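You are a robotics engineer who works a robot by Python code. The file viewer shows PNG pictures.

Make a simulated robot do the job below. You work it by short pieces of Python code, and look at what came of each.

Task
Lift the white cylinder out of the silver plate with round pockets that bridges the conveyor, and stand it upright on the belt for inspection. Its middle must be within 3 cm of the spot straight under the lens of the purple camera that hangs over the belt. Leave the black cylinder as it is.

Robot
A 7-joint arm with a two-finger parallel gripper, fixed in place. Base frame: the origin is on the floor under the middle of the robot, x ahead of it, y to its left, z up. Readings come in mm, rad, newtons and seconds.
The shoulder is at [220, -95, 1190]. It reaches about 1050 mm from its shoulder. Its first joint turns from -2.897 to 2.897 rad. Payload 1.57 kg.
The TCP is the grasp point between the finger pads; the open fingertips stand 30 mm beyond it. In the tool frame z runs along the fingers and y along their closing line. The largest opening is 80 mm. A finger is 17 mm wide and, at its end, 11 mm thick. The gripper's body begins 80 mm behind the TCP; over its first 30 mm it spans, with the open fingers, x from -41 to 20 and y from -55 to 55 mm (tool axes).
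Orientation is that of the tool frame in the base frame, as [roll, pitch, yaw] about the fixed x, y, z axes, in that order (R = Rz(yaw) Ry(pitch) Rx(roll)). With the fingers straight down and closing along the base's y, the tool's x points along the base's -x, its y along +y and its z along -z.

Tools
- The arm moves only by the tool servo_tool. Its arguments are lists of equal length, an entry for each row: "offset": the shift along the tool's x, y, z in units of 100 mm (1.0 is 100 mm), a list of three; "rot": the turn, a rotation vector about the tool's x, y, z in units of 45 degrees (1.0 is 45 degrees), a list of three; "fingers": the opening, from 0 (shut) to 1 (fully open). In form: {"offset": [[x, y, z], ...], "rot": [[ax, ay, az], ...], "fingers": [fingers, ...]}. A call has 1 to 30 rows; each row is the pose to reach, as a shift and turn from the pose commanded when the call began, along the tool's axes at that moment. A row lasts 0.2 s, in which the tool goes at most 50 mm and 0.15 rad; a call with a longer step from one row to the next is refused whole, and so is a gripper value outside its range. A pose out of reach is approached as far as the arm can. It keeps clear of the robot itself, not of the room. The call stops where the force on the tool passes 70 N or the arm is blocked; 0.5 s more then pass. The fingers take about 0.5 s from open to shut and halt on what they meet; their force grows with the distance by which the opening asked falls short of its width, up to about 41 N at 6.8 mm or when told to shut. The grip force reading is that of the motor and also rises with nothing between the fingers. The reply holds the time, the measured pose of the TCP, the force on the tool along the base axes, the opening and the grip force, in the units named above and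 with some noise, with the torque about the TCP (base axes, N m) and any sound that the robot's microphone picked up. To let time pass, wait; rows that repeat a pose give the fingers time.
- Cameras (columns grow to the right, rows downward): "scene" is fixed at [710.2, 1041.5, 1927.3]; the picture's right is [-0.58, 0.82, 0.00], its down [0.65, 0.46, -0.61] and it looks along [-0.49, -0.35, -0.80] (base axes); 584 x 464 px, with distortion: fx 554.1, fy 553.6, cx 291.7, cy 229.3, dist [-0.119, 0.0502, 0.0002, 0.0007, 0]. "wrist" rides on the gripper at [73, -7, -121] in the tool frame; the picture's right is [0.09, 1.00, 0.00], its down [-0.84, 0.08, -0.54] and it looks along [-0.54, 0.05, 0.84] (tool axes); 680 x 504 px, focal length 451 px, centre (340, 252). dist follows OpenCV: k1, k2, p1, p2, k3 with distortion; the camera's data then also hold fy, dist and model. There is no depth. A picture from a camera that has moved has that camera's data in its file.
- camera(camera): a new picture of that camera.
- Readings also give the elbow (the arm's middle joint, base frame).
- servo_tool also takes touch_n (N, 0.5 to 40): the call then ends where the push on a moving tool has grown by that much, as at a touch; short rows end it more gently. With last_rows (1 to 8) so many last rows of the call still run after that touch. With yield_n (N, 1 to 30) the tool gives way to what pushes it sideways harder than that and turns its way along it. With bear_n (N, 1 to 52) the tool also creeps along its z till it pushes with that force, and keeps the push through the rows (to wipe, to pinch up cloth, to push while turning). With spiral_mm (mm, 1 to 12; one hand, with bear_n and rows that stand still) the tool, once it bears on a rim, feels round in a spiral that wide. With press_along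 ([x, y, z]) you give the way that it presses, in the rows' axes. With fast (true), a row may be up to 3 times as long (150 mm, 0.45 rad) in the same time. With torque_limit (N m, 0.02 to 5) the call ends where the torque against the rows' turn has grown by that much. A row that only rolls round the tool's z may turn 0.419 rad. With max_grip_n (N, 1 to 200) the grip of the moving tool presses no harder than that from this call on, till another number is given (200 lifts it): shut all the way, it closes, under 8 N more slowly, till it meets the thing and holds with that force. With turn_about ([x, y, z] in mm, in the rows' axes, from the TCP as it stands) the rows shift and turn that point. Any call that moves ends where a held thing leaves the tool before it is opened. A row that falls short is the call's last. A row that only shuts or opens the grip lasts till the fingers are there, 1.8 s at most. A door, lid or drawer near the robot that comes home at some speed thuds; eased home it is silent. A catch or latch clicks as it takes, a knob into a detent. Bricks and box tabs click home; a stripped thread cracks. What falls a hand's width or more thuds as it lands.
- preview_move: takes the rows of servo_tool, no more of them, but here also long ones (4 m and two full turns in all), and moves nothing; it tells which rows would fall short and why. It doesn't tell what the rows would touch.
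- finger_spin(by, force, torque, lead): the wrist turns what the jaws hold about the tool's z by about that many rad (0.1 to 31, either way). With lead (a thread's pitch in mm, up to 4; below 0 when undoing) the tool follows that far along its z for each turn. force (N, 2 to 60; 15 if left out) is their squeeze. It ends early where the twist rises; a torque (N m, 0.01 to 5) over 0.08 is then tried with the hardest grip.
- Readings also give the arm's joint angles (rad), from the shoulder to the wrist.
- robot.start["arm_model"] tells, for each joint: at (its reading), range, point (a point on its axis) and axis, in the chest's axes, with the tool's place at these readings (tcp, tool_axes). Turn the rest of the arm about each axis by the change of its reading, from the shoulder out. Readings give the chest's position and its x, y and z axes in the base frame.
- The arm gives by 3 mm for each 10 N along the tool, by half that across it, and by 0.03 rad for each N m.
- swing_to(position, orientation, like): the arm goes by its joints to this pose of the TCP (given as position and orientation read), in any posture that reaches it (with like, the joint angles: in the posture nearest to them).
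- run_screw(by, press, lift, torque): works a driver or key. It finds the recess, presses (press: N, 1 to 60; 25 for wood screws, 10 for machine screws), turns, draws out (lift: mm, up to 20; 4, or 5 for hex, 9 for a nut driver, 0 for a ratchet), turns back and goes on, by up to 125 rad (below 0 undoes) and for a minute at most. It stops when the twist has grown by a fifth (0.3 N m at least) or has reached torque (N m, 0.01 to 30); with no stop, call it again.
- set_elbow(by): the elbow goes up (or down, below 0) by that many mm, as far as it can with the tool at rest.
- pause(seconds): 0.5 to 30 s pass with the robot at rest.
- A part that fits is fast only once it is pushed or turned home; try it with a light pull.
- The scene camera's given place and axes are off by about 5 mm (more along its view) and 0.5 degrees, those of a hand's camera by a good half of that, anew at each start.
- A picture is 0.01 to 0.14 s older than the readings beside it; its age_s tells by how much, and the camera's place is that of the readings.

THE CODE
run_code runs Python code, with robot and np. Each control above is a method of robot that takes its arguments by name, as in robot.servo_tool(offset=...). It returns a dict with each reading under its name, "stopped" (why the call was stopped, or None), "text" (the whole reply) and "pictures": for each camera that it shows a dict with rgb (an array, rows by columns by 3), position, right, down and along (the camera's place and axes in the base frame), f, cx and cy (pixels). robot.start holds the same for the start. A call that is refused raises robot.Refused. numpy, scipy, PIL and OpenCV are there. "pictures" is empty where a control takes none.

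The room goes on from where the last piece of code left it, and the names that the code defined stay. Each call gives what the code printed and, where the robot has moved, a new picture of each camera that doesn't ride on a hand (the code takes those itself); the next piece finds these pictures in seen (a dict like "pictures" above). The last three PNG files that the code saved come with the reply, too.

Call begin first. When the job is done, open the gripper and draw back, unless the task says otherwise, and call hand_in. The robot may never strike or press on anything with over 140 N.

Request:
begin()

```text
The code runs in /workdir/runs/start0.
t: 0.0
position: [-125.6, 444.2, 1155.7]
orientation: [3.141, 0.001, 3.141]
ft_force: [-0.5, 0.7, 0.3]
wrist_torque: [-0.01, -0.04, 0.0]
grip_width: 80.0
grasp_force: 0.0
joint angles: [-2.152, 0.602, -0.014, 1.454, -0.347, 1.278, 1.78]
elbow: [68.4, 139.1, 1525.8]
chest position: [220.0, 1.1, 1188.9]
chest axes: [[1.0, 0.0, -0.0003], [0.0, 1.0, -0.0006], [0.0003, 0.0006, 1.0]]
at 0 s; pictures: scene
```

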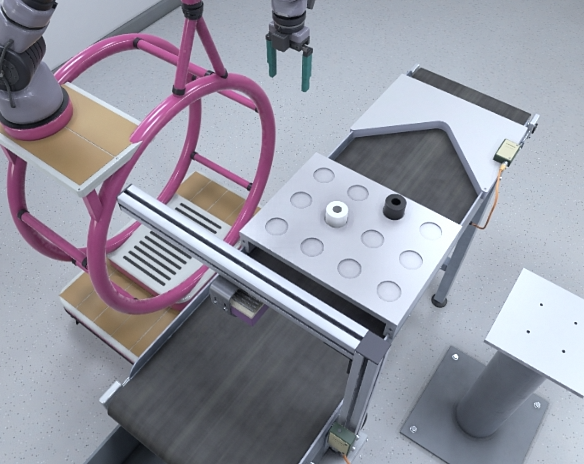

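```python
import json
from PIL import Image
def show(d,pref=''):
    for k,v in d.items():
        if k=='pictures':
            for c,p in v.items():
                print(c,{a:b for a,b in p.items() if a!='rgb'})
        else: print(k,v)
show(robot.start)
r=robot.camera(camera='wrist')
show(r)
Image.fromarray(r['pictures']['wrist']['rgb']).save('w0.png')
s=robot.start['pictures']['scene']['rgb']
Image.fromarray(s).resize((584*2,464*2),Image.LANCZOS).save('s0.png')
```

```text
stopped None
text t: 0.0
position: [-125.6, 444.2, 1155.7]
orientation: [3.141, 0.001, 3.141]
ft_force: [-0.5, 0.7, 0.3]
wrist_torque: [-0.01, -0.04, 0.0]
grip_width: 80.0
grasp_force: 0.0
joint angles: [-2.152, 0.602, -0.014, 1.454, -0.347, 1.278, 1.78]
elbow: [68.4, 139.1, 1525.8]
chest position: [220.0, 1.1, 1188.9]
chest axes: [[1.0, 0.0, -0.0003], [0.0, 1.0, -0.0006], [0.0003, 0.0006, 1.0]]
t 0.0
position [-125.6, 444.2, 1155.7]
orientation [3.141, 0.001, 3.141]
ft_force [-0.5, 0.7, 0.3]
wrist_torque [-0.01, -0.04, 0.0]
grip_width 80.0
grasp_force 0.0
joint angles [-2.152, 0.602, -0.014, 1.454, -0.347, 1.278, 1.78]
elbow [68.4, 139.1, 1525.8]
chest position [220.0, 1.1, 1188.9]
chest axes [[1.0, 0.0, -0.0003], [0.0, 1.0, -0.0006], [0.0003, 0.0006, 1.0]]
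scene {'position': array([ 710.2, 1041.5, 1927.3]), 'right': array([-0.5781,  0.8159,  0.    ]), 'down': array([ 0.649 ,  0.4598, -0.6061]), 'along': array([-0.4945, -0.3504, -0.7954]), 'f': 554.1, 'cx': 291.7, 'cy': 229.3, 'fy': 553.6, 'dist': array([-0.119 ,  0.0502,  0.0002,  0.0007,  0.    ]), 'model': 'radial', 'age_s': 0.11}
wrist {'position': array([-198.9,  436.7, 1276.2]), 'right': array([-9.240e-02,  9.957e-01, -4.000e-04]), 'down': array([0.8372, 0.0779, 0.5414]), 'along': array([ 0.5391,  0.0497, -0.8408]), 'f': 451.4, 'cx': 340.0, 'cy': 252.0, 'age_s': 0.102}
arm_model {'at': [-2.15147, 0.60196, -0.01396, 1.45456, -0.34662, 1.27723, 1.78006], 'range': [[-2.86234, 2.86234], [-1.46608, 2.05949], [-2.56563, 2.56563], [0.03491, 2.56563], [-2.86234, 2.86234], [-2.86234, 2.86234], [-3.00197, 3.00197]], 'point': [[-0.4, -95.6, -149.5], [-0.4, -95.7, 0.5], [-41.0, -34.0, 108.0], [-153.4, 138.1, 335.8], [-222.2, 246.1, 314.2], [-346.3, 441.9, 191.9], [-346.3, 442.0, 121.9]], 'axis': [[0.0003, 0.0006, -1.0], [-0.8361, -0.5486, -0.0006], [-0.311, 0.473, 0.8244], [-0.8423, -0.5389, -0.0085], [-0.4733, 0.7472, -0.4665], [-0.8469, -0.1796, -0.5005], [0.0002, 0.0009, -1.0]], 'slides': [False, False, False, False, False, False, False], 'tcp': [-346.3, 442.1, -33.1], 'tool_axes': [[-1.0, -0.0001, -0.0002], [-0.0001, 1.0, 0.0009], [0.0002, 0.0009, -1.0]]}
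stopped None
text taken
taken 
wrist {'position': array([-198.9,  436.7, 1276.2]), 'right': array([-9.240e-02,  9.957e-01, -4.000e-04]), 'down': array([0.8372, 0.0779, 0.5414]), 'along': array([ 0.5391,  0.0497, -0.8408]), 'f': 451.4, 'cx': 340.0, 'cy': 252.0, 'age_s': 0.102}
at 0 s; pictures: w0.png, s0.png
```

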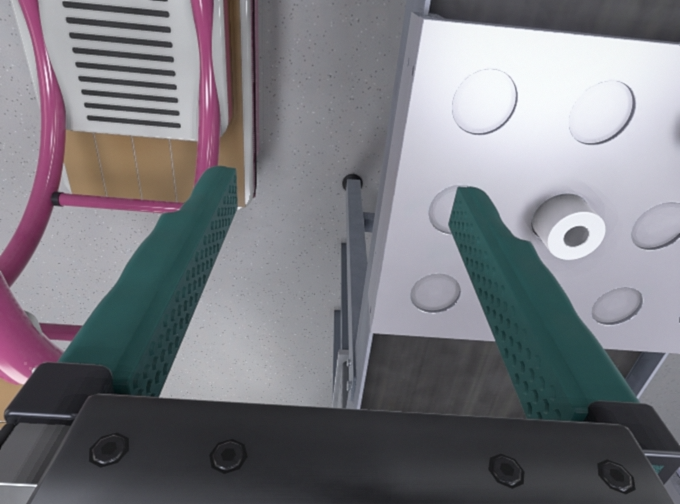

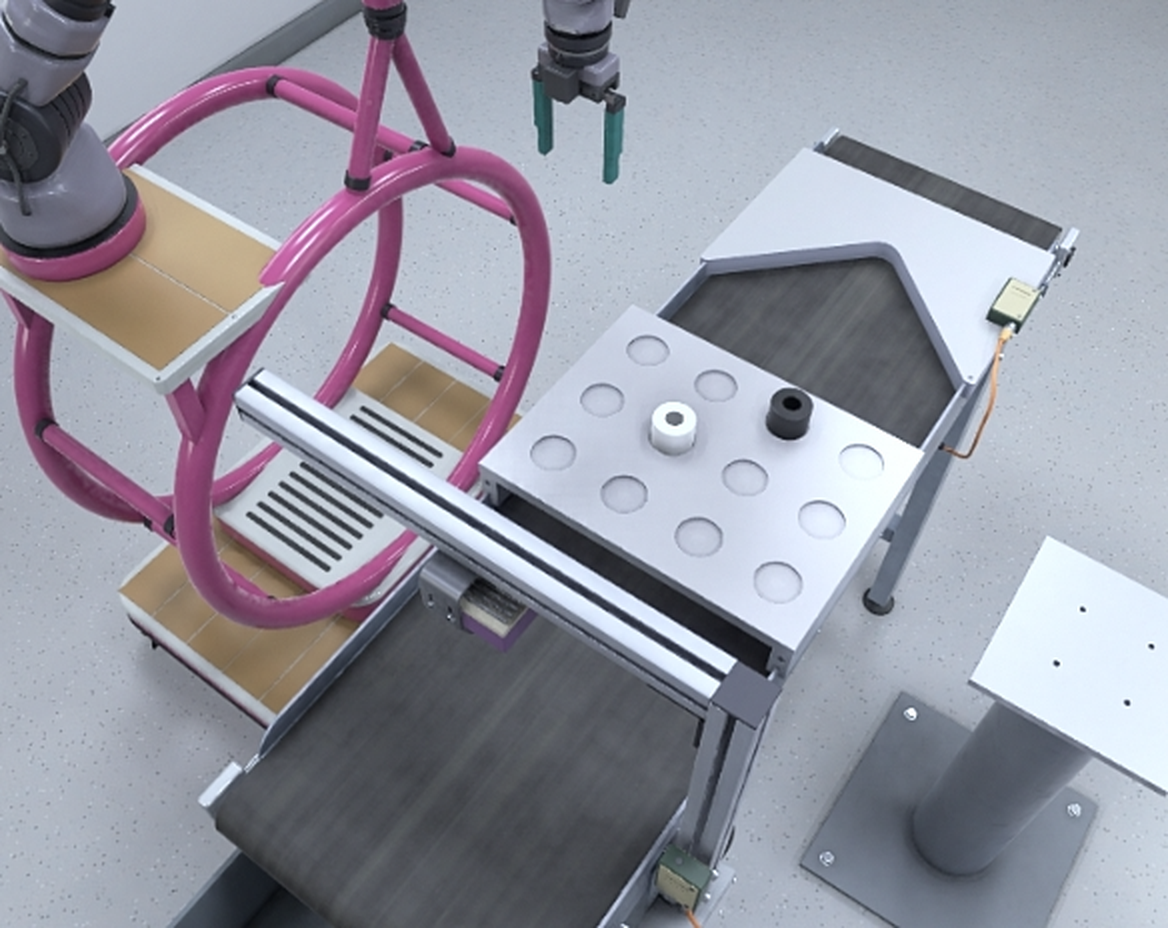

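```python
import cv2
from scipy.spatial.transform import Rotation as Rot
def ray(p,u,v):
    if 'dist' in p and p.get('dist') is not None:
        K=np.array([[p['f'],0,p['cx']],[0,p.get('fy',p['f']),p['cy']],[0,0,1.]])
        x,y=cv2.undistortPoints(np.array([[[u,v]]],float),K,np.array(p['dist'],float))[0,0]
    else:
        x=(u-p['cx'])/p['f']; y=(v-p['cy'])/p['f']
    d=x*np.array(p['right'])+y*np.array(p['down'])+np.array(p['along'])
    return np.array(p['position'],float), d/np.linalg.norm(d)
def tri(*obs):
    A=np.zeros((3,3));b=np.zeros(3);rs=[]
    for p,u,v in obs:
        o,d=ray(p,u,v);M=np.eye(3)-np.outer(d,d);A+=M;b+=M@o;rs.append((o,M))
    X=np.linalg.solve(A,b)
    return X.round(1),[round(float(np.linalg.norm(M@(X-o))),1) for o,M in rs]
def atz(p,u,v,z):
    o,d=ray(p,u,v);return (o+d*(z-o[2])/d[2]).round(1)
def proj(p,X):
    X=np.array(X,float)-p['position']
    c=np.array([X@p['right'],X@p['down'],X@p['along']])
    if 'dist' in p:
        K=np.array([[p['f'],0,p['cx']],[0,p.get('fy',p['f']),p['cy']],[0,0,1.]])
        return cv2.projectPoints(c[None],np.zeros(3),np.zeros(3),K,np.array(p['dist'],float))[0].ravel().round(1)
    return np.array([p['cx']+p['f']*c[0]/c[2],p['cy']+p['f']*c[1]/c[2]]).round(1)
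def crop(p,box,name,k=4):
    im=Image.fromarray(p['rgb']).crop(box); im.resize((im.width*k,im.height*k),Image.BICUBIC).save(name)
S0=robot.start['pictures']['scene']; W0=r['pictures']['wrist']
print('white top',tri((S0,337,209),(W0,576,236)))
print('plate corner near',tri((S0,316,153),(W0,421,19)))
print('plate corner far',tri((S0,239.5,232),(W0,371,334)))
for a,b in [((323.5,175),(484,101)),((357.5,192.5),(602,111)),((276,226),(435,293)),((312,247),(617,306))]:
    print(tri((S0,*a),(W0,*b)))
crop(S0,(190,240,310,350),'c1.png',8)
crop(S0,(290,170,430,250),'c2.png',8)
```

```text
white top (array([-15.9, 658.3, 937.2]), [2.4, 2.4])
plate corner near (array([-168. ,  498.3,  903. ]), [1.3, 1.3])
plate corner far (array([148.3, 499.9, 902.5]), [4.0, 4.0])
(array([-113.9,  558.7,  904.4]), [2.6, 2.6])
(array([-114.7,  657.6,  902.9]), [2.3, 2.3])
(array([ 84.6, 558.7, 902.9]), [4.4, 4.4])
(array([ 78.7, 696.6, 936.3]), [39.6, 39.6])
at 0 s; pictures: c1.png, c2.png
```

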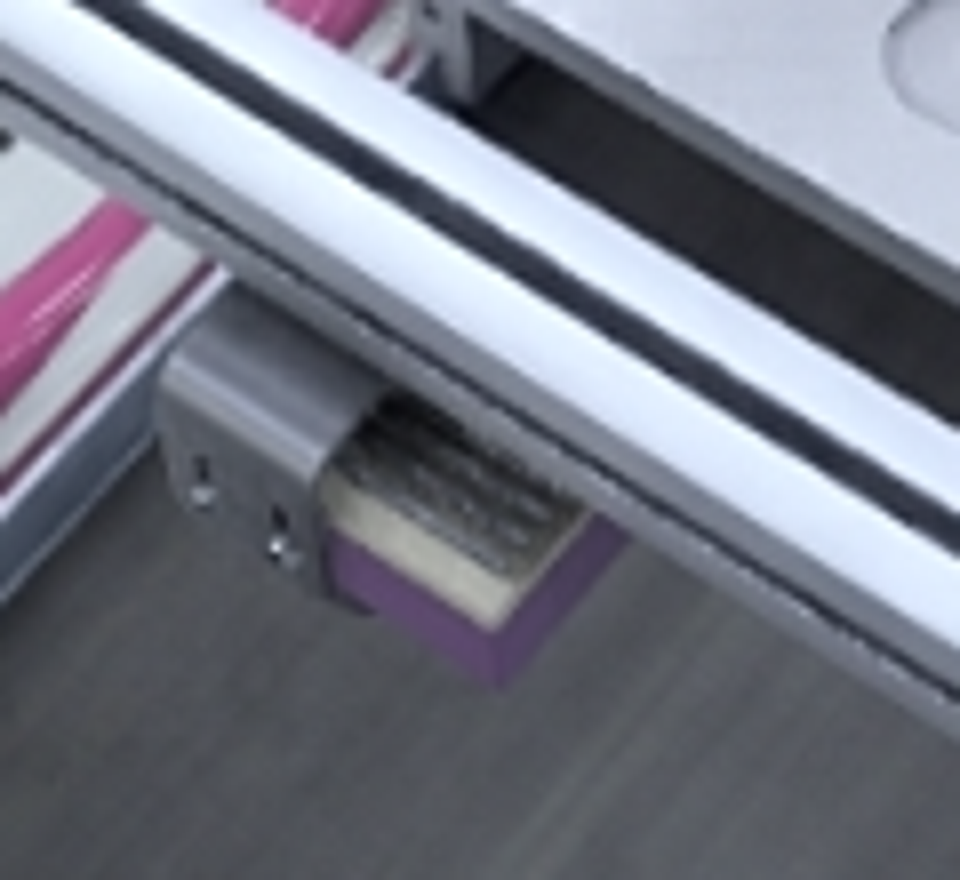

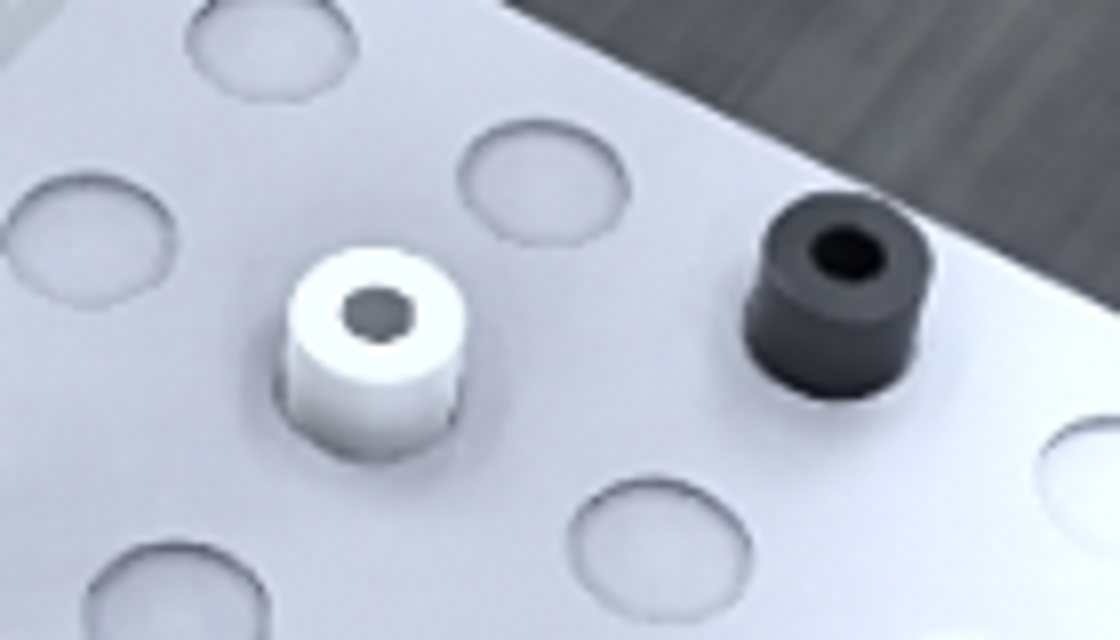

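```python
for z in (1050,1100,1150,1200,1250,1300):
    print(z,'beam end',atz(S0,123,192,z),'post top',atz(S0,372,347,z),'cam corner',atz(S0,252,325,z))
for z in (780,820,850,903):
    print(z,'plate c',atz(S0,461,226,z),atz(S0,397,325,z),'post base',atz(S0,350,447,z),'belt end',atz(S0,108,412,z))
crop(S0,(80,160,420,464),'c1.png',3)
```

```text
1050 beam end [ 290.7  304.8 1050. ] post top [ 293.1  915.6 1050. ] cam corner [ 378.8  720.7 1050. ]
1100 beam end [ 314.6  346.8 1100. ] post top [ 316.9  922.7 1100. ] cam corner [ 397.7  739.  1100. ]
1150 beam end [ 338.5  388.8 1150. ] post top [ 340.7  929.9 1150. ] cam corner [ 416.5  757.3 1150. ]
1200 beam end [ 362.4  430.8 1200. ] post top [ 364.4  937.1 1200. ] cam corner [ 435.4  775.6 1200. ]
1250 beam end [ 386.3  472.8 1250. ] post top [ 388.2  944.3 1250. ] cam corner [ 454.3  793.8 1250. ]
1300 beam end [ 410.2  514.7 1300. ] post top [ 412.   951.4 1300. ] cam corner [ 473.2  812.1 1300. ]
780 plate c [-270.7  894.7  780. ] [ 83.5 896.1 780. ] post base [382.7 954.4 780. ] belt end [620.6 499.9 780. ]
820 plate c [-236.5  899.8  820. ] [105.3 901.2 820. ] post base [394.1 957.5 820. ] belt end [623.7 518.7 820. ]
850 plate c [-210.8  903.7  850. ] [121.7 905.  850. ] post base [402.7 959.8 850. ] belt end [626.1 532.9 850. ]
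903 plate c [-165.5  910.4  903. ] [150.7 911.7 903. ] post base [417.8 963.8 903. ] belt end [630.2 557.9 903. ]
at 0 s; pictures: c1.png
```

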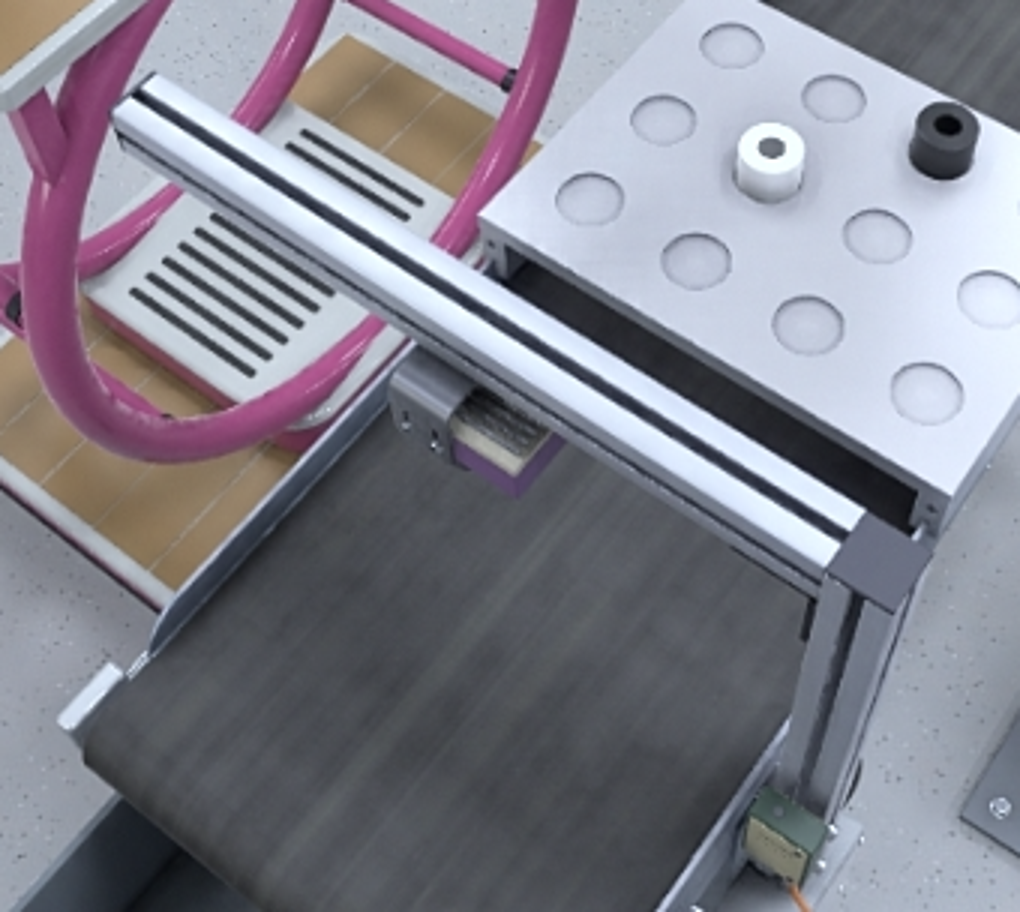

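```python
state={'last':robot.start}
def Rof(o): return Rot.from_euler('xyz',o).as_matrix()
cmd={'p':np.array(robot.start['position'],float),'R':Rof(robot.start['orientation'])}
RD=np.array([[-1,0,0],[0,1,0],[0,0,-1.]])
def rows_to(p,R,step=40,astep=0.12,n=None):
    p0,R0=cmd['p'],cmd['R']
    d=R0.T@(np.array(p,float)-p0); rv=Rot.from_matrix(R0.T@R).as_rotvec()
    if n is None: n=int(max(1,np.ceil(np.linalg.norm(d)/step),np.ceil(np.linalg.norm(rv)/astep)))
    return [(d*(i+1)/n/100).tolist() for i in range(n)],[(rv*(i+1)/n/(np.pi/4)).tolist() for i in range(n)]
grip={'f':1.0}
def brief(r):
    print({k:r.get(k) for k in ('t','position','orientation','ft_force','wrist_torque','grip_width','grasp_force','joint angles','elbow','stopped')})
def move(p,R=None,f=None,step=40,astep=0.12,**kw):
    if R is None: R=cmd['R']
    if f is not None: grip['f']=f
    o,ro=rows_to(p,R,step,astep)
    assert len(o)<=30,len(o)
    r=robot.servo_tool(offset=o,rot=ro,fingers=[grip['f']]*len(o),**kw)
    state['last']=r
    pm=np.array(r['position'],float);Rm=Rof(r['orientation'])
    err=np.linalg.norm(pm-p); aerr=np.linalg.norm(Rot.from_matrix(Rm.T@R).as_rotvec())
    cmd['p'],cmd['R']=pm,Rm
    brief(r); print('  err',round(err,1),round(aerr,3))
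    if r['stopped'] or err>5: print(r['text'])
    return r
def prev(poses):
    p0,R0=cmd['p'],cmd['R']
    o=[(R0.T@(np.array(p,float)-p0)/100).tolist() for p,R in poses]
    ro=[(Rot.from_matrix(R0.T@R).as_rotvec()/(np.pi/4)).tolist() for p,R in poses]
    r=robot.preview_move(offset=o,rot=ro,fingers=[grip['f']]*len(o))
    print(r['text']); return r
def Rb(ax,deg): return Rot.from_euler(ax,deg,degrees=True).as_matrix()
def snap(name,k=1):
    p=robot.camera(camera='wrist')['pictures']['wrist']
    im=Image.fromarray(p['rgb'])
    if k!=1: im=im.resize((im.width*k,im.height*k),Image.BICUBIC)
    im.save(name); return p
R1=Rb('y',-40)@RD
prev([((-60,620,1170),R1)])
```

```text
would fall short: row 1 (row 1: the arm is stretched; short by 23.0 mm and 0.087 rad; no clear posture reaches the last pose from here; it does with the tool turned by [0.279, 0.367, 0.244] rad about the base axes)
at 0 s; pictures: scene
```

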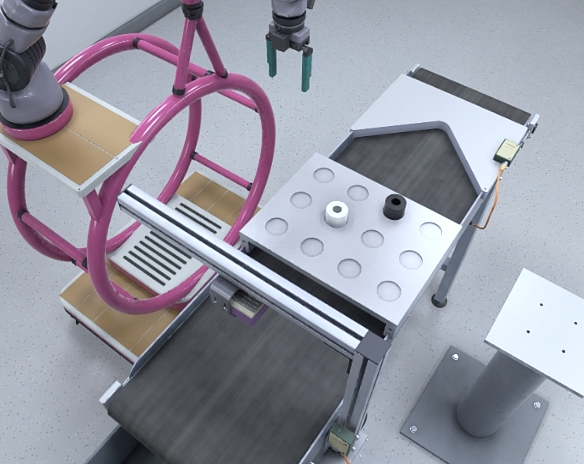

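```python
am=robot.start['arm_model']
CH=np.array(robot.start['chest position']); CA=np.array(robot.start['chest axes']).T
def fk(q):
    T=np.eye(4); pts=[]; axs=[]
    for i in range(7):
        a=np.array(am['axis'][i]);a=a/np.linalg.norm(a);p=np.array(am['point'][i])
        pts.append(T[:3,:3]@p+T[:3,3]); axs.append(T[:3,:3]@a)
        R=Rot.from_rotvec(a*(q[i]-am['at'][i])).as_matrix()
        M=np.eye(4);M[:3,:3]=R;M[:3,3]=p-R@p
        T=T@M
    tcp=T[:3,:3]@np.array(am['tcp'])+T[:3,3]
    R=T[:3,:3]@np.array(am['tool_axes']).T
    return CA@tcp+CH, CA@R, np.array([CA@p+CH for p in pts]), np.array([CA@a for a in axs])
print(fk(robot.start['joint angles']))
R1=Rb('z',25)@Rb('y',-40)@RD
prev([((-40,520,1170),R1)])
```

```text
(array([-126.59346432,  443.07436029, 1155.81467189]), array([[-9.99999965e-01, -4.53399268e-04,  6.13489911e-05],
       [-4.53742080e-04,  1.00000045e+00,  2.78444667e-04],
       [-6.13852655e-05,  2.78436820e-04, -1.00000061e+00]]), array([[ 219.55515   ,  -94.5897    , 1039.45748   ],
       [ 219.60015529,  -94.59967615, 1189.45754   ],
       [ 178.99731558,  -32.85309265, 1296.92974408],
       [  66.57074955,  139.33251412, 1524.65199211],
       [  -2.29551812,  247.2947726 , 1503.0744557 ],
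       [-126.56227095,  443.01422532, 1380.8148012 ],
       [-126.57198738,  443.07071233, 1310.81473749]]), array([[-2.54137048e-20, -5.08274097e-20, -1.00000022e+00],
       [-8.35798636e-01, -5.49036408e-01, -2.00097446e-05],
       [-3.11008415e-01,  4.73337228e-01,  8.24151671e-01],
       [-8.42053320e-01, -5.39336055e-01, -7.94726217e-03],
       [-4.73949805e-01,  7.46914101e-01, -4.66359410e-01],
       [-8.46918225e-01, -1.80160131e-01, -5.00272018e-01],
       [ 6.13489650e-05,  2.78444548e-04, -1.00000018e+00]]))
every row is in reach
at 0 s; pictures: scene
```

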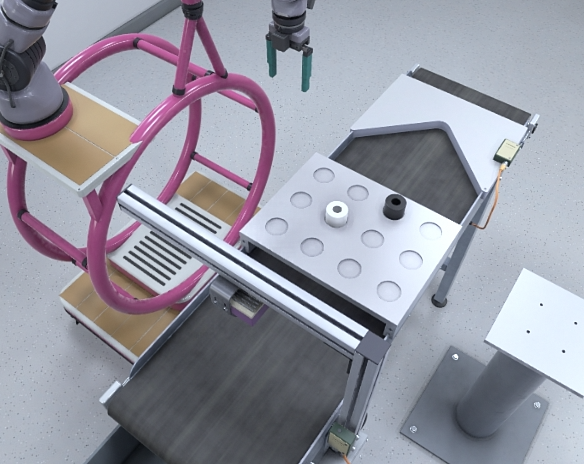

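```python
move((-40,520,1170),R1)
W1=snap('w1.png',2)
```

```text
{'t': 3.0, 'position': [-40.9, 519.0, 1169.5], 'orientation': [-3.14, 0.695, -2.706], 'ft_force': [-0.7, 0.2, 0.1], 'wrist_torque': [-0.01, 0.01, 0.0], 'grip_width': 80.0, 'grasp_force': 0.1, 'joint angles': [-2.187, 0.724, 0.0, 1.337, -1.171, 1.559, 1.564], 'elbow': [33.5, 163.0, 1490.2], 'stopped': None}
  err 1.4 0.004
at 3 s; pictures: scene, w1.png
```

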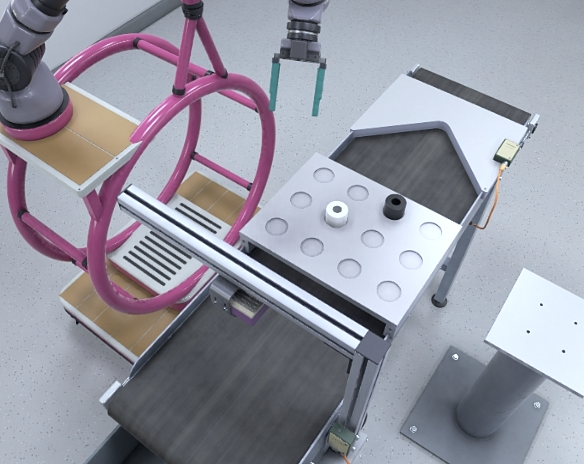

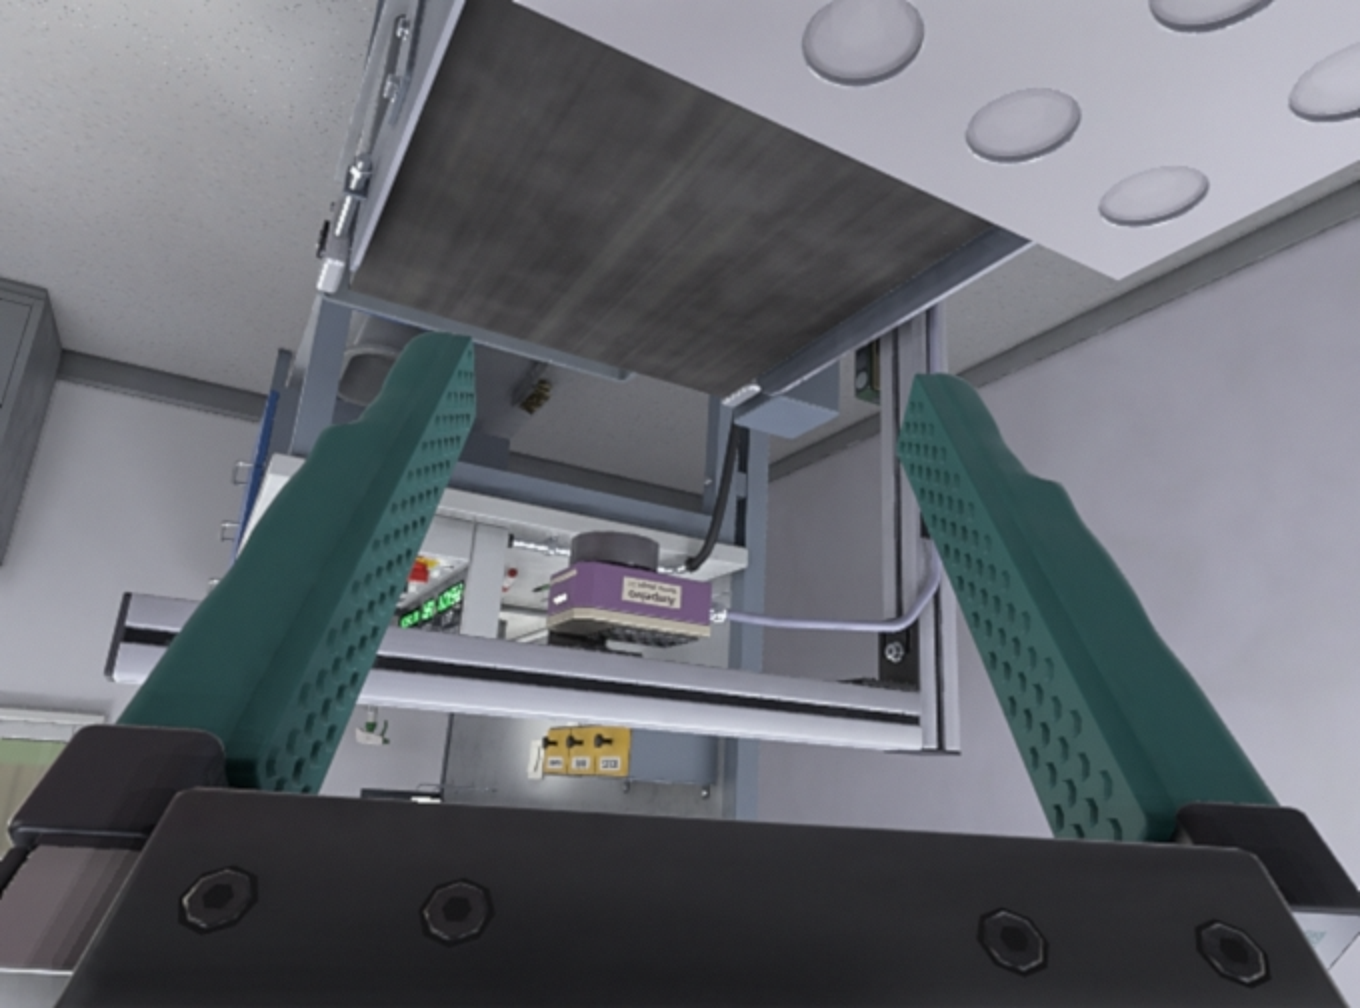

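```python
crop(W1,(250,240,390,340),'c1.png',8)
print('beam end top -x corner',tri((S0,130,184.5),(W1,54,340)))
print('post top -x,+y corner',tri((S0,390,342),(W1,480,376)))
print('post top -x,-y corner',tri((S0,369,331),(W1,457,376)))
print('belt end bracket near',tri((S0,103,402),(W1,164,145)))
print('plate far corner',tri((S0,397,325),(W1,559,139)))
for z in (1080,1100,1120,1140): print(z, atz(W1,307,272,z))
for x in (330,350,370,390):
    o,d=ray(W1,307,270);print(x,o+d*(x-o[0])/d[0])
```

```text
beam end top -x corner (array([ 337.5,  423.9, 1186.4]), [5.4, 5.4])
post top -x,+y corner (array([ 330.1,  952.7, 1177.2]), [1.5, 1.5])
post top -x,-y corner (array([ 335.5,  916.9, 1180.3]), [0.5, 0.5])
belt end bracket near (array([613.8, 499.5, 818.9]), [4.8, 4.8])
plate far corner (array([147. , 912.1, 898.5]), [1.5, 1.5])
1080 [ 312.5  664.2 1080. ]
1100 [ 242.7  633.4 1100. ]
1120 [ 172.9  602.6 1120. ]
1140 [ 103.1  571.8 1140. ]
330 [ 330.          671.70092597 1072.49826143]
350 [ 350.          680.5130677  1066.66707196]
370 [ 370.          689.32520943 1060.83588248]
390 [ 390.          698.13735116 1055.00469301]
at 3 s; pictures: c1.png
```

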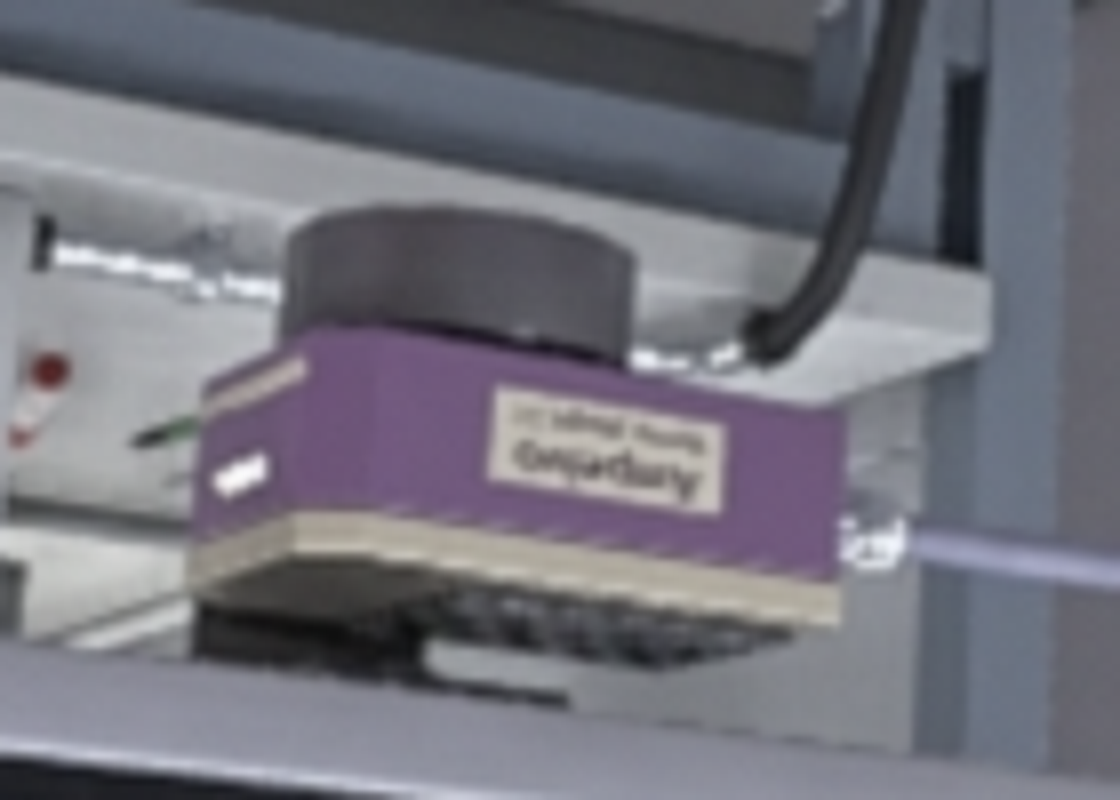

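```python
def Rht(h,t): return Rb('z',h)@Rb('y',-t)@RD
def ik(p,R,q0,j3=0.0):
    q=np.array(q0,float)
    for it in range(200):
        t,Rc,pts,ax=fk(q)
        e=np.r_[(np.array(p)-t)/300,Rot.from_matrix(R@Rc.T).as_rotvec(),(j3-q[2])]
        J=np.zeros((7,7))
        for i in range(7):
            J[:3,i]=np.cross(ax[i],t-pts[i])/300;J[3:6,i]=ax[i]
        J[6,2]=1
        dq=np.linalg.solve(J.T@J+1e-4*np.eye(7),J.T@e)
        q+=dq*min(1,0.2/np.abs(dq).max())
        if np.abs(e).max()<1e-5:break
    return q,np.abs(e).max()
boxes={'beam':((330,420,1135),(378,955,1188)),'cam':((320,640,1055),(405,745,1140)),'plate':((-170,496,800),(150,914,905)),'rail':((150,490,780),(630,515,855))}
def bd(P,b):
    lo,hi=np.array(b[0]),np.array(b[1]); return np.linalg.norm(np.maximum(0,np.maximum(lo-P,P-hi)),axis=-1)
def clear(q):
    t,R,pts,ax=fk(q); out={}
    s=np.linspace(0,1,15)[:,None]
    segs={'upper':pts[1]+(pts[3]-pts[1])*s,'fore':np.r_[pts[3]+(pts[4]-pts[3])*s,pts[4]+(pts[5]-pts[4])*s],'hand':pts[5]+(t-80*R[:,2]-pts[5])*s,'wcam':(t+R@[73,-7,-121])[None]}
    for n,P in segs.items(): out[n]={b:int(bd(P,B).min()) for b,B in boxes.items() if bd(P,B).min()<200}
    return out
q0=state['last']['joint angles']
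for p,h,t in [((120,540,1060),45,45),((230,500,1010),65,50),((350,678,850),30,45),((350,678,850),20,45),((-25,650,936),60,45),((-25,650,936),30,45)]:
    q,e=ik(p,Rht(h,t),q0); print(p,h,t,q.round(2),round(e,4),fk(q)[2][3].round(),clear(q))
prev([((120,540,1060),Rht(45,45)),((230,500,1010),Rht(65,50))])
```

```text
(120, 540, 1060) 45 45 [-1.96  0.67  0.    1.83 -1.5   0.87  1.98] 0.0 [ 106.  185. 1505.] {'upper': {}, 'fore': {}, 'hand': {}, 'wcam': {'plate': 197}}
(230, 500, 1010) 65 50 [-1.71  0.64 -0.    2.21 -2.56  0.75  2.68] 0.0 [ 178.  196. 1512.] {'upper': {}, 'fore': {'beam': 188}, 'hand': {'beam': 145, 'plate': 173}, 'wcam': {'beam': 190, 'plate': 180}}
(350, 678, 850) 30 45 [-1.58  1.25  0.    1.23 -1.53  0.8   1.94] 0.0 [ 215.  330. 1289.] {'upper': {'beam': 177}, 'fore': {'beam': 116, 'cam': 123, 'plate': 121, 'rail': 175}, 'hand': {'beam': 172, 'cam': 114, 'plate': 115, 'rail': 143}, 'wcam': {'cam': 194, 'plate': 84, 'rail': 92}}
(350, 678, 850) 20 45 [-1.6   1.3   0.    1.11 -1.4   0.97  1.84] 0.0 [ 208.  335. 1267.] {'upper': {'beam': 168}, 'fore': {'beam': 125, 'cam': 126, 'plate': 115, 'rail': 188}, 'hand': {'beam': 180, 'cam': 118, 'plate': 108, 'rail': 152}, 'wcam': {'cam': 197, 'plate': 73, 'rail': 113}}
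(-25, 650, 936) 60 45 [-2.06  1.08  0.    1.34 -1.47  0.79  1.83] 0.0 [  30.  261. 1358.] {'upper': {}, 'fore': {'plate': 190}, 'hand': {'plate': 87}, 'wcam': {'plate': 64}}
(-25, 650, 936) 30 45 [-2.09  1.27 -0.    0.91 -1.27  1.37  1.64] 0.0 [   7.  275. 1281.] {'upper': {}, 'fore': {'plate': 190}, 'hand': {'plate': 87}, 'wcam': {'plate': 64}}
every row is in reach
at 3 s; pictures: scene
```

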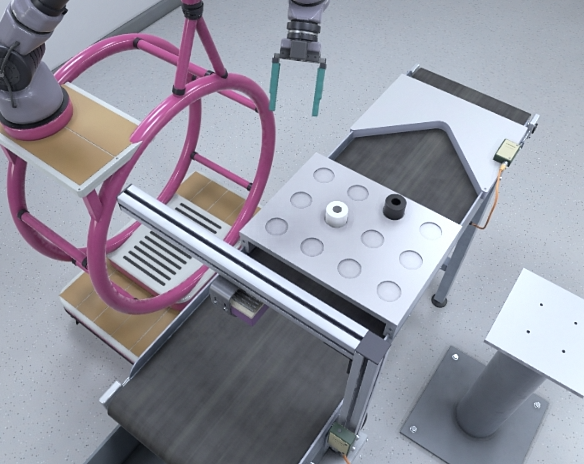

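```python
move((120,540,1060),Rht(45,45))
W2=snap('w2.png',2)
```

```text
{'t': 4.9, 'position': [121.1, 539.8, 1062.2], 'orientation': [3.137, 0.789, -2.356], 'ft_force': [-0.6, -0.1, 0.4], 'wrist_torque': [-0.02, -0.01, 0.0], 'grip_width': 80.0, 'grasp_force': 0.0, 'joint angles': [-2.023, 0.665, -0.087, 1.841, -1.449, 0.819, 1.977], 'elbow': [96.9, 176.4, 1506.0], 'stopped': None}
  err 2.5 0.006
at 5 s; pictures: scene, w2.png
```

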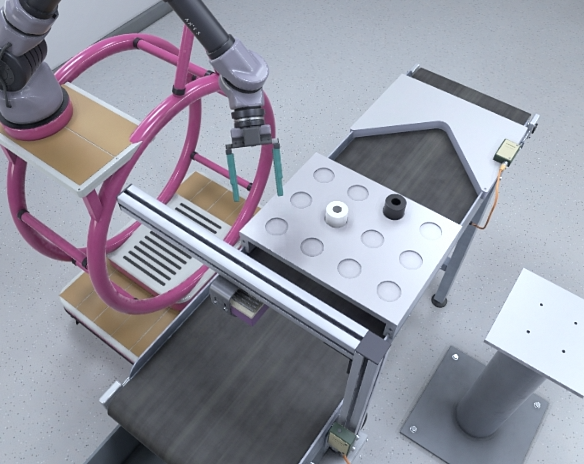

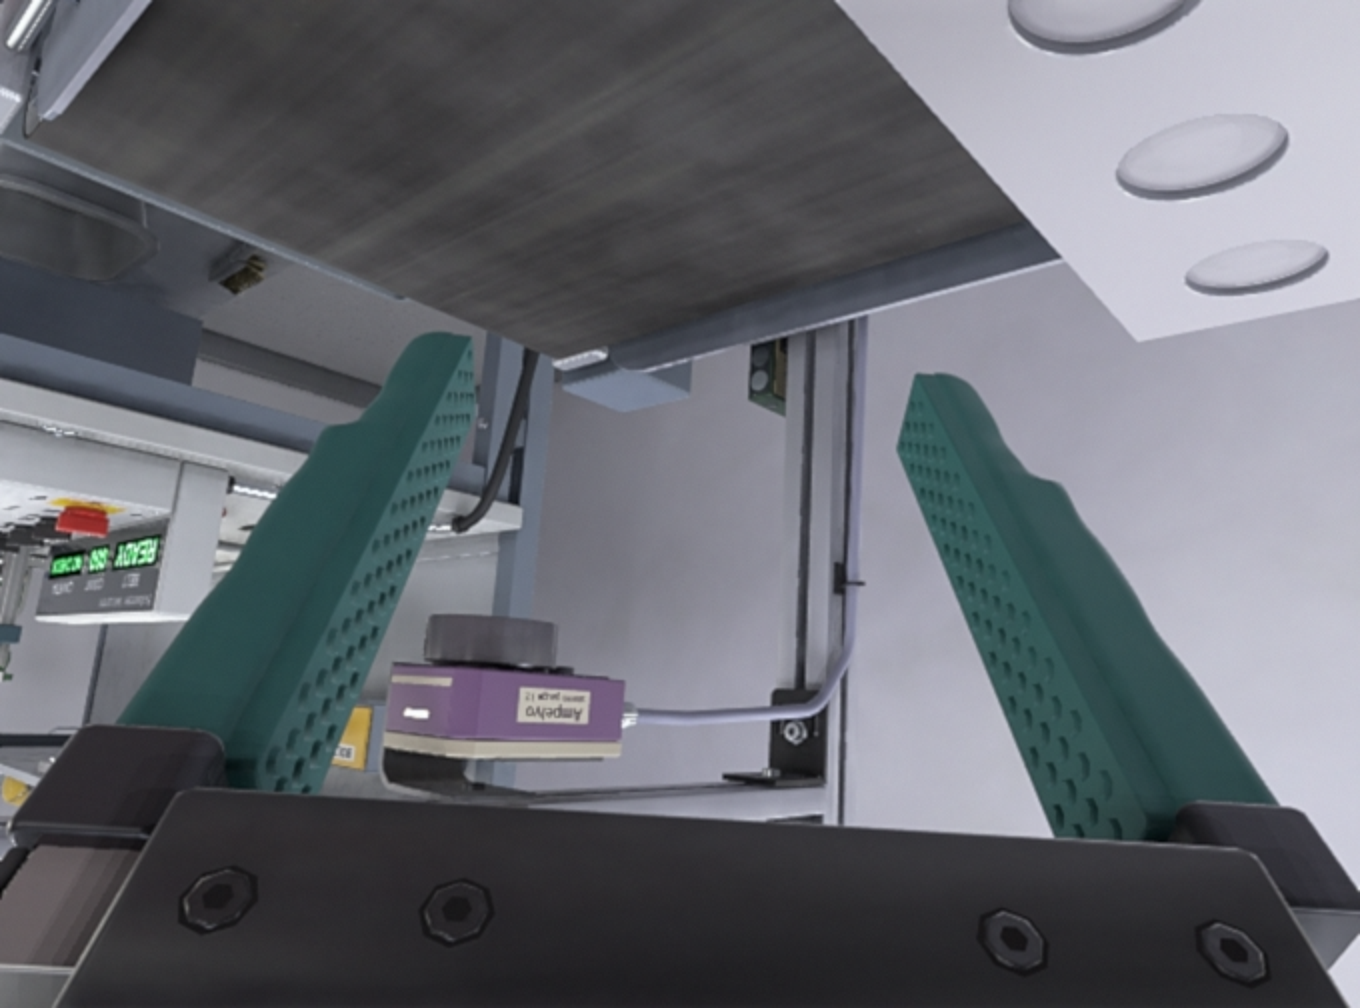

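```python
print('lens',tri((W1,307.5,271.5),(W2,246.5,310)))
prev([((230,500,1010),Rht(62,50))])
move((230,500,1010),Rht(62,50))
W3=snap('w3.png',2)
```

```text
lens (array([ 360.3,  685.6, 1065.9]), [0.5, 0.5])
every row is in reach
{'t': 6.2, 'position': [230.1, 499.9, 1008.9], 'orientation': [-3.135, 0.87, -2.054], 'ft_force': [-0.4, -0.2, 0.2], 'wrist_torque': [0.01, 0.02, 0.01], 'grip_width': 80.0, 'grasp_force': 0.0, 'joint angles': [-1.829, 0.654, -0.115, 2.192, -2.487, 0.703, 2.731], 'elbow': [146.8, 194.6, 1510.4], 'stopped': None}
  err 1.1 0.005
at 6 s; pictures: scene, w3.png
```

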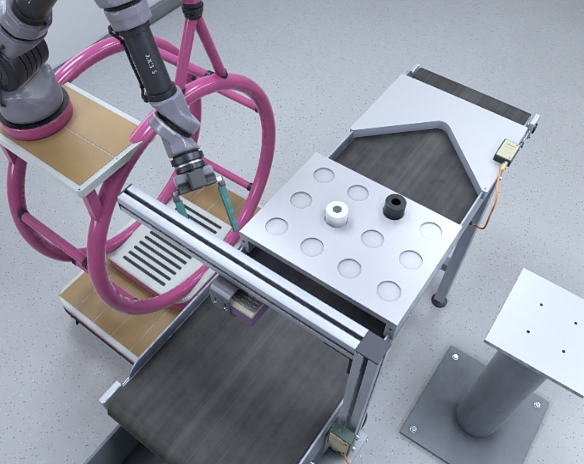

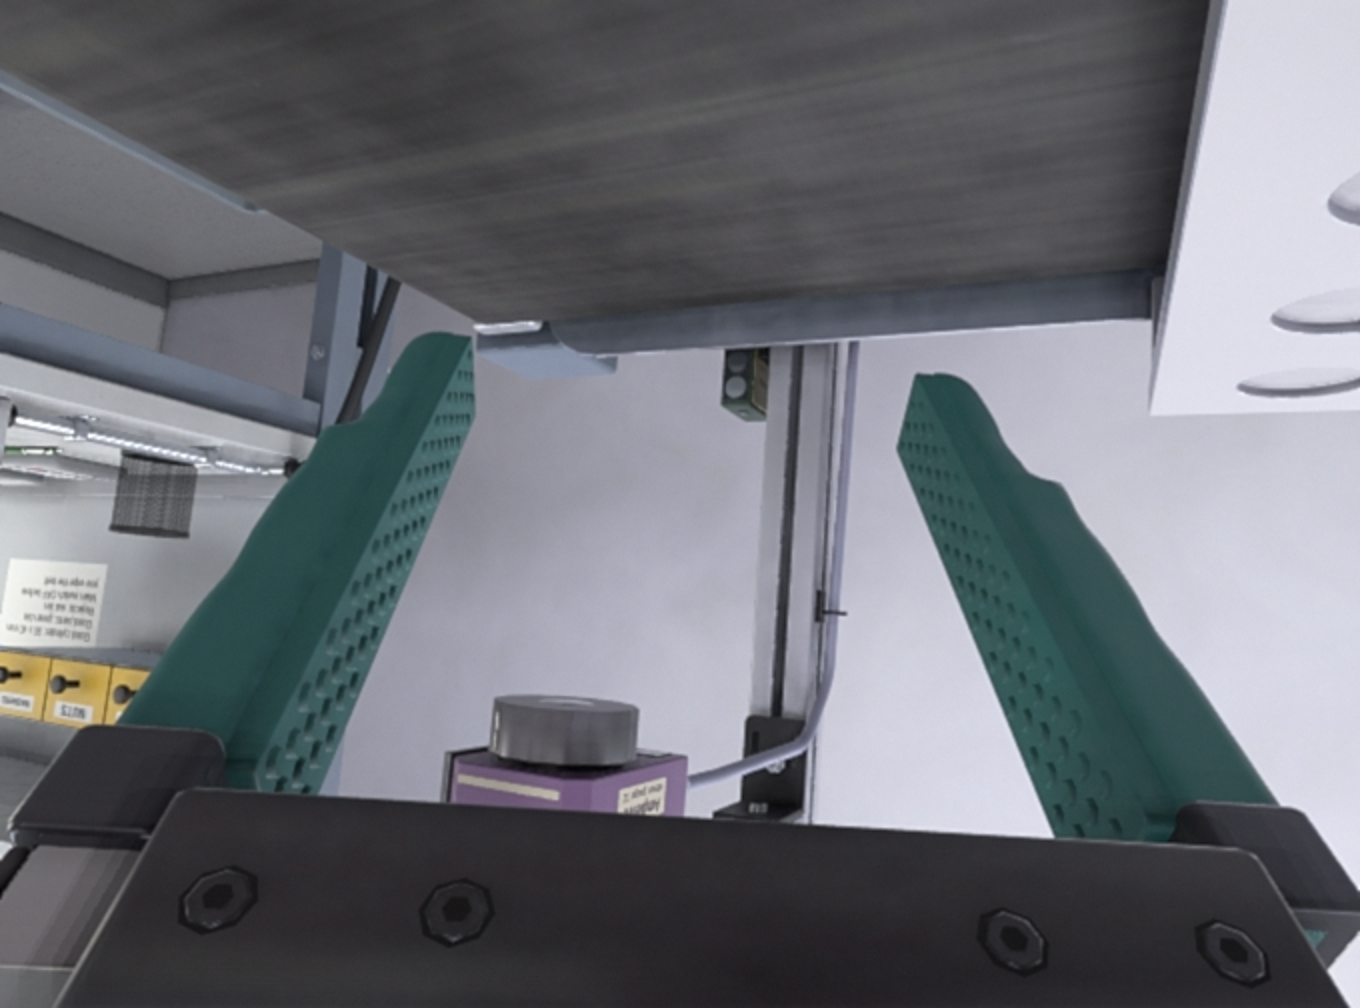

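```python
print('lens',tri((W1,307.5,271.5),(W2,246.5,310),(W3,283.5,351.5)))
print('lens23',tri((W2,246.5,310),(W3,283.5,351.5)))
print('plate corner',tri((W1,559,139),(W2,570,170.5),(W3,575.5,207)))
im=Image.fromarray(W3['rgb']).crop((0,270,70,335)).rotate(180).resize((840,780),Image.BICUBIC); im.save('c1.png')
im=Image.fromarray(W2['rgb']).crop((0,240,120,320)).rotate(180).resize((960,640),Image.BICUBIC); im.save('c2.png')
# belt height by plane sweep
def ortho(p,z,xs,ys):
    X,Y=np.meshgrid(xs,ys);P=np.stack([X,Y,np.full_like(X,z)],-1)-p['position']
    c=np.stack([P@p['right'],P@p['down'],P@p['along']],-1)
    u=p['cx']+p['f']*c[...,0]/c[...,2]-0.5;v=p['cy']+p['f']*c[...,1]/c[...,2]-0.5
    g=cv2.cvtColor(p['rgb'],cv2.COLOR_RGB2GRAY).astype(np.float32)
    return cv2.remap(g,u.astype(np.float32),v.astype(np.float32),cv2.INTER_LINEAR),(u>0)&(v>0)&(u<679)&(v<503)
xs=np.arange(300,520,2.);ys=np.arange(640,820,2.)
for z in range(790,850,4):
    ims=[ortho(p,float(z),xs,ys) for p in (W1,W2,W3)]
    m=ims[0][1]&ims[1][1]&ims[2][1]
    m=cv2.erode(m.astype(np.uint8),np.ones((15,15)))>0
    f=[(cv2.GaussianBlur(a,(0,0),1.5)-cv2.GaussianBlur(a,(0,0),6))[m] for a,_ in ims]
    print(z,m.sum(),np.corrcoef(f)[[0,0,1],[1,2,2]].round(2))
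```

```text
lens (array([ 359.6,  685.2, 1066.1]), [0.5, 0.5, 0.1])
lens23 (array([ 359.2,  684.5, 1066.2]), [0.2, 0.2])
plate corner (array([145.3, 911.6, 900.5]), [0.7, 0.7, 0.1])
790 9089 [-0.02 -0.15 -0.35]
794 9281 [ 0.08 -0.24 -0.31]
798 9452 [ 0.2  -0.3  -0.25]
802 9599 [ 0.35 -0.33 -0.11]
806 9720 [ 0.5  -0.31  0.05]
810 9828 [ 0.63 -0.16  0.3 ]
814 9900 [0.76 0.11 0.55]
818 9900 [0.87 0.51 0.78]
822 9900 [0.95 0.86 0.95]
826 9900 [0.97 0.94 0.96]
830 9900 [0.93 0.63 0.81]
834 9900 [0.83 0.18 0.54]
838 9900 [ 0.7  -0.15  0.24]
842 9900 [ 0.55 -0.33 -0.01]
846 9900 [ 0.39 -0.43 -0.18]
at 6 s; pictures: c1.png, c2.png
```

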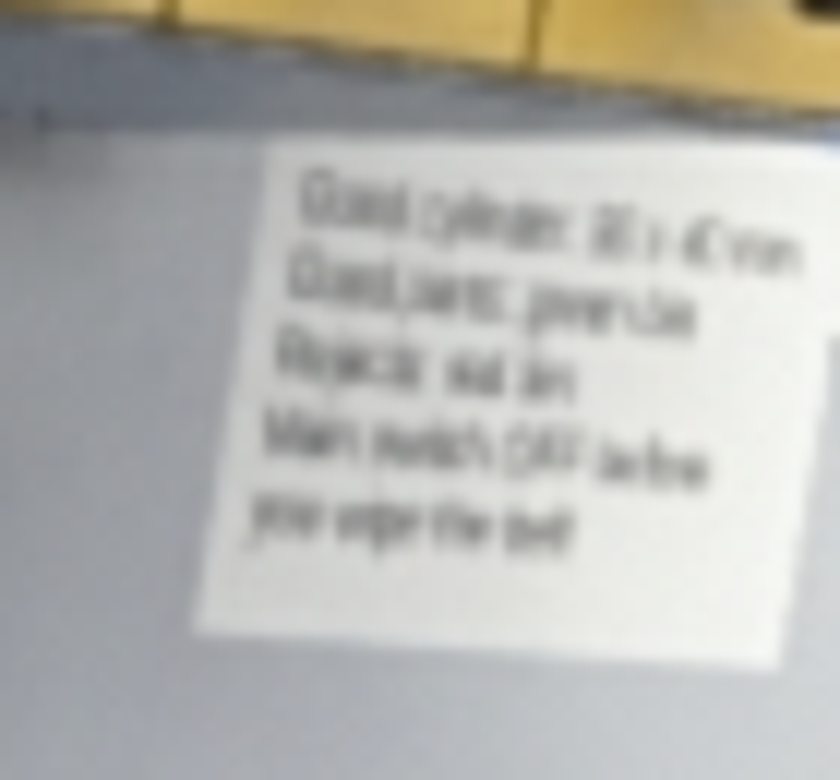

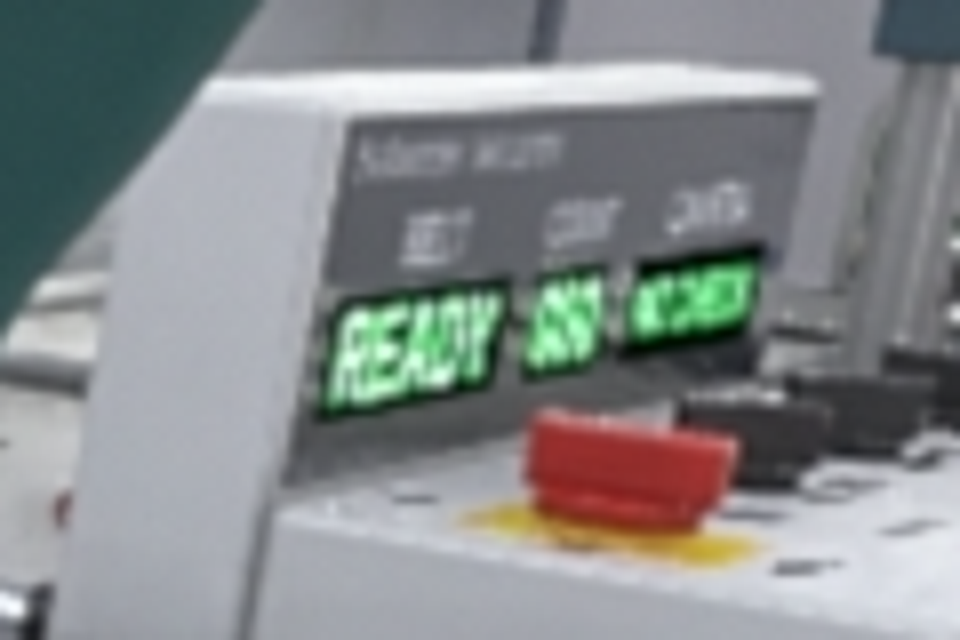

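```python
LENS=np.array([359.6,685.2,1066.1])
RG=Rht(45,43)
C=np.array([-16,658,923.])
pre=C-RG[:,2]*110+[0,0,10]
print(pre)
prev([((120,540,1060),Rht(45,45)),(pre,RG),(C-12*RG[:,2],RG)])
move((120,540,1060),Rht(45,45))
move(pre+[0,0,30],RG)
W4=snap('w4.png',2)
```

```text
[ -69.04702317  604.95297683 1013.44890718]
every row is in reach
{'t': 7.6, 'position': [120.4, 540.7, 1060.8], 'orientation': [3.136, 0.779, -2.362], 'ft_force': [1.0, -0.4, -0.2], 'wrist_torque': [0.02, -0.02, 0.0], 'grip_width': 80.0, 'grasp_force': 0.1, 'joint angles': [-2.009, 0.67, -0.07, 1.833, -1.449, 0.827, 1.972], 'elbow': [95.1, 179.6, 1505.7], 'stopped': None}
  err 1.1 0.008
{'t': 9.8, 'position': [-69.4, 606.0, 1041.9], 'orientation': [-3.14, 0.757, -2.354], 'ft_force': [0.7, -0.2, -0.2], 'wrist_torque': [0.0, 0.01, 0.03], 'grip_width': 80.0, 'grasp_force': 0.1, 'joint angles': [-1.995, 0.986, 0.314, 1.25, -1.559, 1.347, 1.646], 'elbow': [50.8, 248.5, 1398.1], 'stopped': None}
  err 1.9 0.007
at 10 s; pictures: scene, w4.png
```

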